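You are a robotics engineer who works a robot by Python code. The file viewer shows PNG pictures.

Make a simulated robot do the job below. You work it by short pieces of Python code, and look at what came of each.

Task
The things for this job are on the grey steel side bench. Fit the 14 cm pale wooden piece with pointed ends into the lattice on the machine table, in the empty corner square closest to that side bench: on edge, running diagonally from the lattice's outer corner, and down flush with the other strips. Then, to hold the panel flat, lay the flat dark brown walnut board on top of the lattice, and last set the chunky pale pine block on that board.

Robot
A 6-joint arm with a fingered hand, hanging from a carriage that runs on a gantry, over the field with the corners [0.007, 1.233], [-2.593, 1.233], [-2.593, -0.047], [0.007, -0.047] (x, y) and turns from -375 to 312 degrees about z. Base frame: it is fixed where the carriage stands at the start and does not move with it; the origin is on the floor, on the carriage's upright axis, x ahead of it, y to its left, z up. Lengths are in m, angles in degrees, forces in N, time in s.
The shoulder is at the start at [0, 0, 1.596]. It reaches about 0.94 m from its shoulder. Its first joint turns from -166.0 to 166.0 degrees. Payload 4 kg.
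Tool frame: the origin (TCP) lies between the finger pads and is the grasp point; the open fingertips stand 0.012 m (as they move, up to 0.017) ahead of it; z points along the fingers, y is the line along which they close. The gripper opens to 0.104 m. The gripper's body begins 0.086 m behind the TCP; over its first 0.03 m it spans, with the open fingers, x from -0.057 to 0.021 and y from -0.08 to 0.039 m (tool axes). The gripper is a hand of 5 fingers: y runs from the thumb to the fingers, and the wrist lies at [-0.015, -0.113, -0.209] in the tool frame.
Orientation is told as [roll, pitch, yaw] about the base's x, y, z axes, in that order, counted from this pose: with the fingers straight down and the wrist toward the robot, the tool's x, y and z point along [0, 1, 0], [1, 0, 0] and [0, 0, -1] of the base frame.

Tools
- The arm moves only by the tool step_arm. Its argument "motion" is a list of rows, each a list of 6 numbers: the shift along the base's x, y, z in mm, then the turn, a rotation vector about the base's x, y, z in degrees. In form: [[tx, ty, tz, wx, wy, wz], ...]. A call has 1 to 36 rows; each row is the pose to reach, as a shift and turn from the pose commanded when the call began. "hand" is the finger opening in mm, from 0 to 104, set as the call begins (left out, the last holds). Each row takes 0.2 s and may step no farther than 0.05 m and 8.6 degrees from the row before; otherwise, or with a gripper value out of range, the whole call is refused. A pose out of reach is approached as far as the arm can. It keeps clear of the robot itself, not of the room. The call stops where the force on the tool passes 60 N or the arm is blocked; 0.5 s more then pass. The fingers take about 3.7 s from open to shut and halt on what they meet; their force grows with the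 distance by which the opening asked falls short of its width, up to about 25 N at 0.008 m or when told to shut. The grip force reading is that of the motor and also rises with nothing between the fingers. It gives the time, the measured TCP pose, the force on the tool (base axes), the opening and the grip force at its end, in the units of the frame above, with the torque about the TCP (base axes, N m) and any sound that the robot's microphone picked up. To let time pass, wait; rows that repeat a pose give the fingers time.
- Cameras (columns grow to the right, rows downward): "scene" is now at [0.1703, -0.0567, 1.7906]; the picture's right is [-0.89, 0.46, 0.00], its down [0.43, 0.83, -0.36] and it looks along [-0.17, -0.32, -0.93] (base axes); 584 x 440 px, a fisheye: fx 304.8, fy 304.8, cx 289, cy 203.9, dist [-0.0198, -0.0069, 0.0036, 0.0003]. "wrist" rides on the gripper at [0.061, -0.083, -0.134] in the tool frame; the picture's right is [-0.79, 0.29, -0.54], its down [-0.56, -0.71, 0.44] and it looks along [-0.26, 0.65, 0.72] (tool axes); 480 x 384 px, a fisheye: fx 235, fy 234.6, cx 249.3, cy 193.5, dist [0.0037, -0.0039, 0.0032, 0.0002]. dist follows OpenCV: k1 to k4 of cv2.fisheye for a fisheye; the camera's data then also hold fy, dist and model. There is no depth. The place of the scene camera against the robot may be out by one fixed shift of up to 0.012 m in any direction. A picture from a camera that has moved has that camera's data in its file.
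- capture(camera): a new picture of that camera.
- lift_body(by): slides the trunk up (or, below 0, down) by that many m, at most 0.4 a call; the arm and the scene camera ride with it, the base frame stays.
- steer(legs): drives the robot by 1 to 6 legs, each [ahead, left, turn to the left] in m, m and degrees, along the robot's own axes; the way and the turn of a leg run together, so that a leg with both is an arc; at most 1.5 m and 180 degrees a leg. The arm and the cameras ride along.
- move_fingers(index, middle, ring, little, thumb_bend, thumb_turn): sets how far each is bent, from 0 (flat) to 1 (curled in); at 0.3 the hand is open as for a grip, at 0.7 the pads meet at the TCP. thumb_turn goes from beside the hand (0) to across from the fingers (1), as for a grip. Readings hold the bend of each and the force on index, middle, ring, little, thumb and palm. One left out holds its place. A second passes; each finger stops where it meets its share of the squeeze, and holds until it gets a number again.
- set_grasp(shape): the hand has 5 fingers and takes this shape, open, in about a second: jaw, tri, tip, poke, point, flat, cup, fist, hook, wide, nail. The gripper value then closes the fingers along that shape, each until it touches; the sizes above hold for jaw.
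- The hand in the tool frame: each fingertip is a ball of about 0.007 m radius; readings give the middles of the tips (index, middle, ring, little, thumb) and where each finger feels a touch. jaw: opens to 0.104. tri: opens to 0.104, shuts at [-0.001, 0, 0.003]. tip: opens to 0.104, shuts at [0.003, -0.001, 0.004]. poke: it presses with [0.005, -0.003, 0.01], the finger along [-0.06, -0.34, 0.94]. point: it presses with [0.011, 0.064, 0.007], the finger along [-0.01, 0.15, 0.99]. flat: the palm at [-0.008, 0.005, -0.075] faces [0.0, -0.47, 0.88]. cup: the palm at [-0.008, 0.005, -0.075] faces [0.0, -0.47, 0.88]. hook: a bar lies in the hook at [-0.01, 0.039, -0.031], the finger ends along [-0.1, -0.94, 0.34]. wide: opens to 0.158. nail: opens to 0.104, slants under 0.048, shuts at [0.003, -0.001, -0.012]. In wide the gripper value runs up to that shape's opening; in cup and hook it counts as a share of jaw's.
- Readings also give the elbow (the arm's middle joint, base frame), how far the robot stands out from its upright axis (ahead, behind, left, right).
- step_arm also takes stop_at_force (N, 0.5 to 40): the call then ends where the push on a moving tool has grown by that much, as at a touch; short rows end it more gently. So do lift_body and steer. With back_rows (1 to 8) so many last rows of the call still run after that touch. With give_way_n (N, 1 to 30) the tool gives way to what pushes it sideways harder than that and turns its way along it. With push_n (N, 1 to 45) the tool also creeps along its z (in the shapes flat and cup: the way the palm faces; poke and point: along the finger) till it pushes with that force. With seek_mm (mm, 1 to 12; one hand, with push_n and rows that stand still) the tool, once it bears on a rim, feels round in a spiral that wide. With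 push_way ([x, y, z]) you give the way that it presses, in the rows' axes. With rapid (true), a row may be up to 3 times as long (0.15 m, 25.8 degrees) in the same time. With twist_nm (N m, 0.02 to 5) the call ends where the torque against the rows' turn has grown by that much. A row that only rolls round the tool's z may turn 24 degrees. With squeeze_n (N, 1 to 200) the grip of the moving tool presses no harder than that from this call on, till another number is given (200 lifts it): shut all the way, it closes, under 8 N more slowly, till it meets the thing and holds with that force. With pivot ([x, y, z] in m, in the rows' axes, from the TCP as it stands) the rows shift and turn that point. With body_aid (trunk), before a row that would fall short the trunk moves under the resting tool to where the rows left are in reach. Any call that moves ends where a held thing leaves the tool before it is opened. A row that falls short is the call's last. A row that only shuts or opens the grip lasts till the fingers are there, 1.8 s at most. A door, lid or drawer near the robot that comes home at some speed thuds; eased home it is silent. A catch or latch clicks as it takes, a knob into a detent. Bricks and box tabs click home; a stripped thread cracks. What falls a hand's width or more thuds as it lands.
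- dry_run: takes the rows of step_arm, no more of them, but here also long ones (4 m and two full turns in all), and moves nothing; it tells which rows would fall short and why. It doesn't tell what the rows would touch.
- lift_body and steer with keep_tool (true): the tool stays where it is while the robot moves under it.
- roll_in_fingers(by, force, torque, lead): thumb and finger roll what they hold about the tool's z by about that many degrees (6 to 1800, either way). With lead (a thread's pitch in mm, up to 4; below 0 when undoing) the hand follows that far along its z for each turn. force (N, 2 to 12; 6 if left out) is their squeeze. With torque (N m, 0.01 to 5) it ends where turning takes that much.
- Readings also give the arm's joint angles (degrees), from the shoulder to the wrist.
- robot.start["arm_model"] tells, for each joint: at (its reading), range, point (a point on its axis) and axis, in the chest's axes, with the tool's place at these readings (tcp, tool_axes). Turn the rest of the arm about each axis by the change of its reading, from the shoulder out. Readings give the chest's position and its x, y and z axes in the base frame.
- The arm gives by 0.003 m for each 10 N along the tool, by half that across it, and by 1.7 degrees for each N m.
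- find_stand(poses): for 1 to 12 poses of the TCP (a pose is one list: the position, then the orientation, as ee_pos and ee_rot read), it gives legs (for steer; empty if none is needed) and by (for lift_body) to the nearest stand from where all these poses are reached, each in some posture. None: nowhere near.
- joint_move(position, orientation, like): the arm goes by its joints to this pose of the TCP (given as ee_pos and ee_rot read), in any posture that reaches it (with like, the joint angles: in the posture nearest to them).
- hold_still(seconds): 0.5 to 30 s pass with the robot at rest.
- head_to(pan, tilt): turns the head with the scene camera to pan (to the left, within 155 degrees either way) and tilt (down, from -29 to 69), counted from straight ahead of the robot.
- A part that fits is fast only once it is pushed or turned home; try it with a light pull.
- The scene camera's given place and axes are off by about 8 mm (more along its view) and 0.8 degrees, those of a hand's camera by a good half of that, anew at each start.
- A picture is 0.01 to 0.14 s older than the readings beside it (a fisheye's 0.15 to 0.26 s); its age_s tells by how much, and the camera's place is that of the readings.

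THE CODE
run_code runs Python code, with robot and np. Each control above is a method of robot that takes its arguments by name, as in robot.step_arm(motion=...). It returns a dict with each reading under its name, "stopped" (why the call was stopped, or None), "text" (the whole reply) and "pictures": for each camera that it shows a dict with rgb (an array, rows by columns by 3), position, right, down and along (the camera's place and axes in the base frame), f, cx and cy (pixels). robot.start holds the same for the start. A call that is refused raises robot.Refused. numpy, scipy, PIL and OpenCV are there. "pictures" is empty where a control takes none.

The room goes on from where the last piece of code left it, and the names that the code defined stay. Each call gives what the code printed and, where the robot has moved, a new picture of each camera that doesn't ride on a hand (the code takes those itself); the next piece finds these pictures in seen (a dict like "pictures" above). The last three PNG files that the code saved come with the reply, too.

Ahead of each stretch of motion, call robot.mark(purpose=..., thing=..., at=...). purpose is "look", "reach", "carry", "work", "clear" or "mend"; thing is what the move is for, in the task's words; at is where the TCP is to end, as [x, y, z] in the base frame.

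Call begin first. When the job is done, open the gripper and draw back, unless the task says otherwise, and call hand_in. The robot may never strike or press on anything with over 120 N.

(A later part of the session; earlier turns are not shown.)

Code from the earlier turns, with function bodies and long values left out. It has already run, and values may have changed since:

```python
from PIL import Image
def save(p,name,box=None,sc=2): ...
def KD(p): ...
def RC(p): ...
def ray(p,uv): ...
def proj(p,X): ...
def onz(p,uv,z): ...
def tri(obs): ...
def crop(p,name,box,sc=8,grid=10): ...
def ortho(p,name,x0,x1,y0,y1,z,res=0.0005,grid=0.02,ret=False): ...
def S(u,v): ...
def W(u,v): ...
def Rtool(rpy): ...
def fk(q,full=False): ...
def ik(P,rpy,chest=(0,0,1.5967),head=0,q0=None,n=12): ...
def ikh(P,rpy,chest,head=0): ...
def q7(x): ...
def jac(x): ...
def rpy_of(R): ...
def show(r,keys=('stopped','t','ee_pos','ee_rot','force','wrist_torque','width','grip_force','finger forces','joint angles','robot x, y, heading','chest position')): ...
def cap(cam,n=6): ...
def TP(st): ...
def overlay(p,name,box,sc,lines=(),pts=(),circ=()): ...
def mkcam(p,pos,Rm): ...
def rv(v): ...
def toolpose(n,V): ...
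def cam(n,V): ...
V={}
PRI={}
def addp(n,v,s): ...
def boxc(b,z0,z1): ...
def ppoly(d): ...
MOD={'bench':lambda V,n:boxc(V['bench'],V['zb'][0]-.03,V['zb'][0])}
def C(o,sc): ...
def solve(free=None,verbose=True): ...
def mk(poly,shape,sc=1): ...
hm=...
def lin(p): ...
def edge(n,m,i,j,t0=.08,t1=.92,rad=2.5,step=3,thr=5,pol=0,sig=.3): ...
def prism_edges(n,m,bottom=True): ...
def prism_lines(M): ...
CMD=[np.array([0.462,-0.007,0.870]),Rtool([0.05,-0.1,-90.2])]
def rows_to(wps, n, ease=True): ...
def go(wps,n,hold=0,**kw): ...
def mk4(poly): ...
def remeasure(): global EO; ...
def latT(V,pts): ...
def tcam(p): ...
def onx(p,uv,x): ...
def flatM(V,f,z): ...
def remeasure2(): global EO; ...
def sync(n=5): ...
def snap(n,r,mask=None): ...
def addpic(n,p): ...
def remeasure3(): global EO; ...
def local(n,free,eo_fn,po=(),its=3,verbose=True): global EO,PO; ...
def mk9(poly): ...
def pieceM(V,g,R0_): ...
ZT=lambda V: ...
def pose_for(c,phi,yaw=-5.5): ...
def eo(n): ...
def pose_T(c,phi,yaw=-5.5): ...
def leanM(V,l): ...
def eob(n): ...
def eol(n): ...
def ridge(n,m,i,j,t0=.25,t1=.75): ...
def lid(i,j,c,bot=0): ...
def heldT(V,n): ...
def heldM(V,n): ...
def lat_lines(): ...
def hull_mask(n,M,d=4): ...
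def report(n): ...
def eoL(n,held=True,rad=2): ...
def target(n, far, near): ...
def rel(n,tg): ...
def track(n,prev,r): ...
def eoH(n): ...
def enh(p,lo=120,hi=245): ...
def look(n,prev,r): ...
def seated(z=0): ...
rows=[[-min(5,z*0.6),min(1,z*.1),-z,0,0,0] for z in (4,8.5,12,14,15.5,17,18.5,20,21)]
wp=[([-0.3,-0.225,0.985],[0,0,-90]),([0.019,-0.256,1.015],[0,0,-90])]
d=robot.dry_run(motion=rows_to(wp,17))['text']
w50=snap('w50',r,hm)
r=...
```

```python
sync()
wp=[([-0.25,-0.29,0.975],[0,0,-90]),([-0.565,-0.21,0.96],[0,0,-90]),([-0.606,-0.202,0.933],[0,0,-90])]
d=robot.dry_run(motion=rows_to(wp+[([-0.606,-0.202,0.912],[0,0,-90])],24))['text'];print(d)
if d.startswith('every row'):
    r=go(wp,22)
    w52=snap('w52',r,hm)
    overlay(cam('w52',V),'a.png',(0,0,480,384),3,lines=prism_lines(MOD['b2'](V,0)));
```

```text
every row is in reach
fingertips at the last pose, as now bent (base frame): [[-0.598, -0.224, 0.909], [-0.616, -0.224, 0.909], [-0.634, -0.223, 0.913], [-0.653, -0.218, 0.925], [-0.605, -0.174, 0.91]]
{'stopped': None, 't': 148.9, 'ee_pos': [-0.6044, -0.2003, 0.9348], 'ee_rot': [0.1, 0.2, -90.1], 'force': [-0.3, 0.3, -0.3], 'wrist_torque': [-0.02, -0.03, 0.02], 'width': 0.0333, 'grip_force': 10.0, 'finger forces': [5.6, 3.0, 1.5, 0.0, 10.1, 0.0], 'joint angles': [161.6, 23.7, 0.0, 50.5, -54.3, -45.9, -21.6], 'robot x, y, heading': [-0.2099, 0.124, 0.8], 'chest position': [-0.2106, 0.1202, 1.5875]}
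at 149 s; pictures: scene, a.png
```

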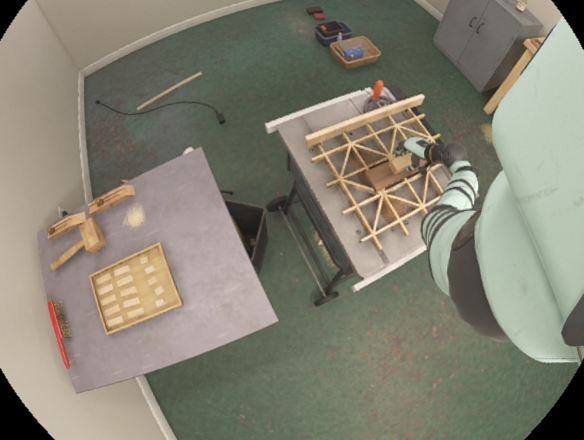

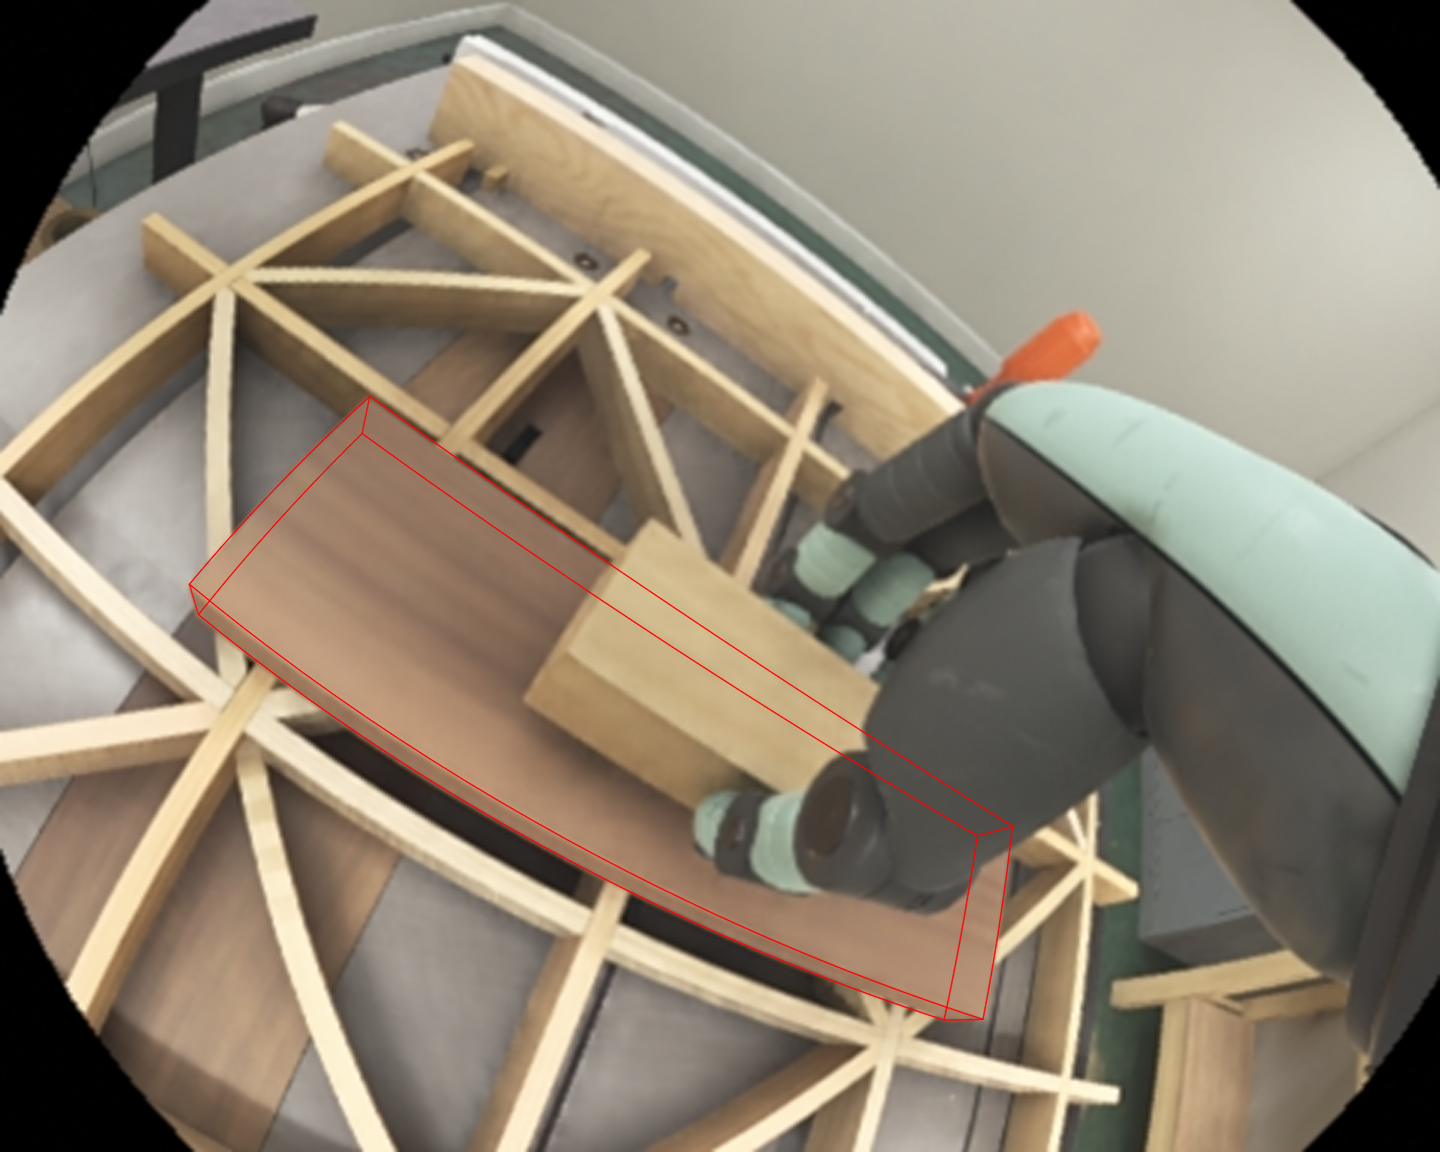

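```python
rows=[[-min(1.5,z*0.2),-min(1,z*.1),-z,0,0,0] for z in (4,8.5,12,14,15.5,17,18.5,20,21.5,23)]
r=robot.step_arm(motion=rows,stop_at_force=3.5);show(r)
if r['stopped']:
    robot.mark(purpose='clear',thing='chunky pale pine block',at=[-0.58,-0.24,1.06])
    r=robot.step_arm(motion=[[0]*6],hand=70);show(r)
    sync()
    wp=[(CMD[0]+[0,0,0.045],rpy_of(CMD[1])),([-0.59,-0.23,1.06],[0,0,-105])]
    d=robot.dry_run(motion=rows_to(wp,7))['text'];print(d)
    if d.startswith('every row'): r=go(wp,7)
    w53=snap('w53',r,hm);s53=cap('scene');save(w53,'a.png',sc=3);save(s53,'b.png',(260,70,500,300),5)
```

```text
{'stopped': "stopped in row 7: the force on the tool changed by as much as was asked; the commanded pose now lies on the row's line, as far along as the tool got", 't': 150.8, 'ee_pos': [-0.6067, -0.2024, 0.919], 'ee_rot': [0.0, 0.2, -90.1], 'force': [0.6, -0.2, 1.2], 'wrist_torque': [-0.03, 0.07, 0.01], 'width': 0.0332, 'grip_force': 10.3, 'finger forces': [5.5, 3.1, 1.8, 0.1, 10.7, 0.0], 'joint angles': [161.1, 25.0, 0.0, 45.5, -50.8, -43.5, -25.7], 'robot x, y, heading': [-0.21, 0.124, 0.8], 'chest position': [-0.2107, 0.1202, 1.5875]}
{'stopped': None, 't': 152.3, 'ee_pos': [-0.6067, -0.2024, 0.9187], 'ee_rot': [0.0, 0.2, -90.1], 'force': [-0.3, 0.7, 0.1], 'wrist_torque': [0.02, 0.01, 0.01], 'width': 0.0687, 'grip_force': 0.0, 'finger forces': [0.0, 0.0, 0.0, 0.0, 0.1, 0.1], 'joint angles': [161.1, 25.0, 0.0, 45.4, -50.8, -43.5, -25.8], 'robot x, y, heading': [-0.21, 0.124, 0.8], 'chest position': [-0.2107, 0.1202, 1.5875]}
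every row is in reach
fingertips at the last pose, as now bent (base frame): [[-0.592, -0.272, 1.056], [-0.611, -0.268, 1.056], [-0.63, -0.263, 1.06], [-0.651, -0.255, 1.072], [-0.579, -0.188, 1.057]]
{'stopped': None, 't': 154.1, 'ee_pos': [-0.5888, -0.2308, 1.0593], 'ee_rot': [0.0, -0.3, -105.0], 'force': [-0.1, 0.4, 0.1], 'wrist_torque': [-0.01, 0.02, 0.01], 'width': 0.0693, 'grip_force': 0.1, 'finger forces': [0.0, 0.0, 0.0, 0.1, 0.1, 0.0], 'joint angles': [157.3, 18.4, 0.0, 85.0, -69.4, -59.6, 21.2], 'robot x, y, heading': [-0.21, 0.124, 0.8], 'chest position': [-0.2108, 0.1201, 1.5875]}
at 154 s; pictures: scene, a.png, b.png
```

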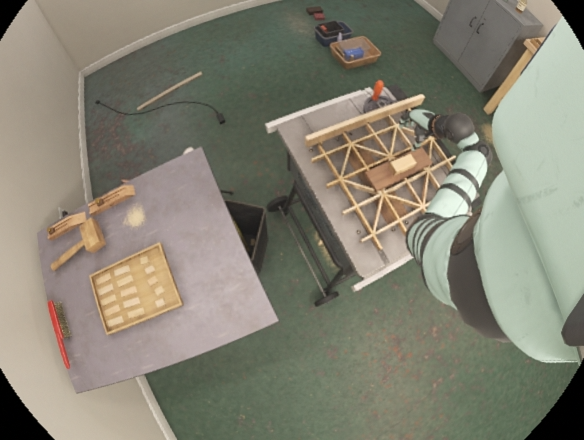

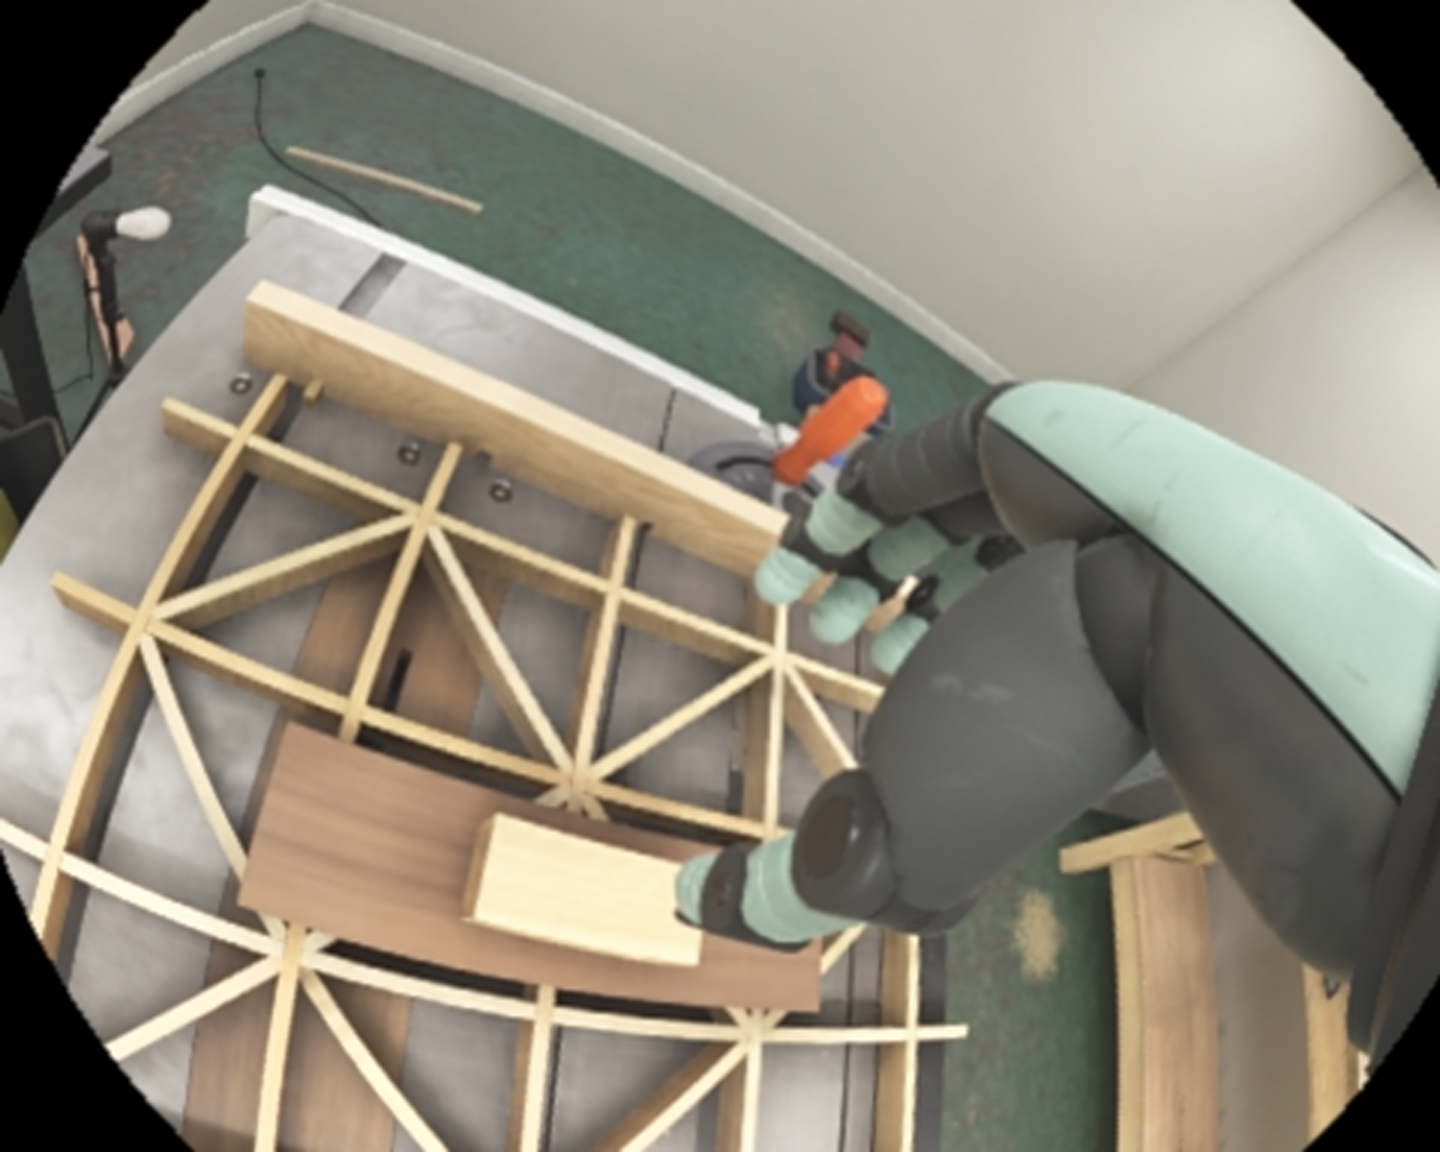

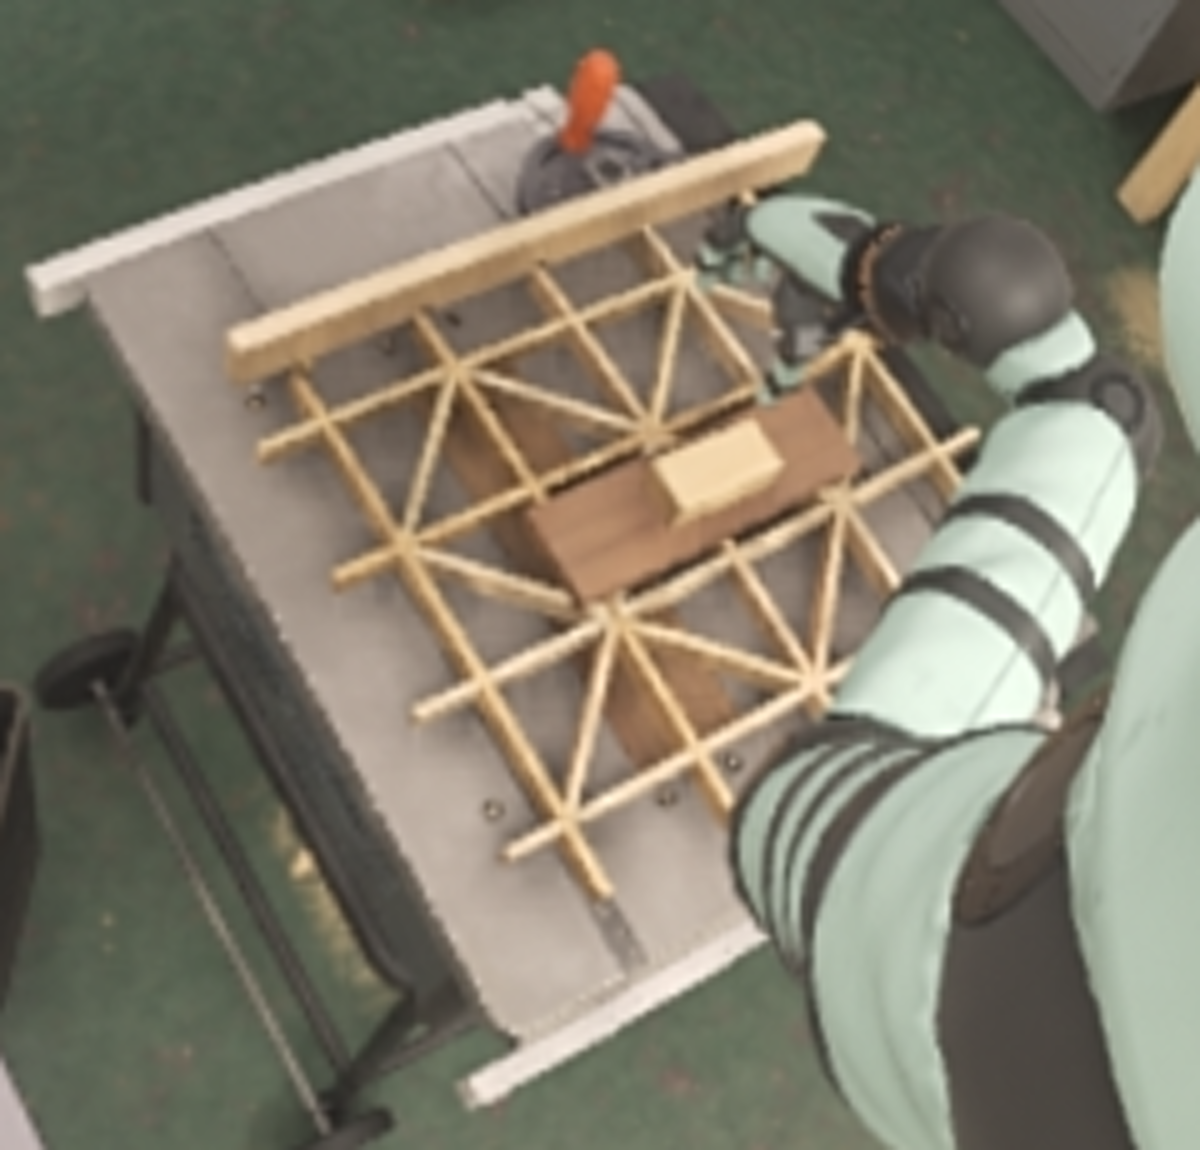

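Request:
hand_in()

```text
Handed in.
```

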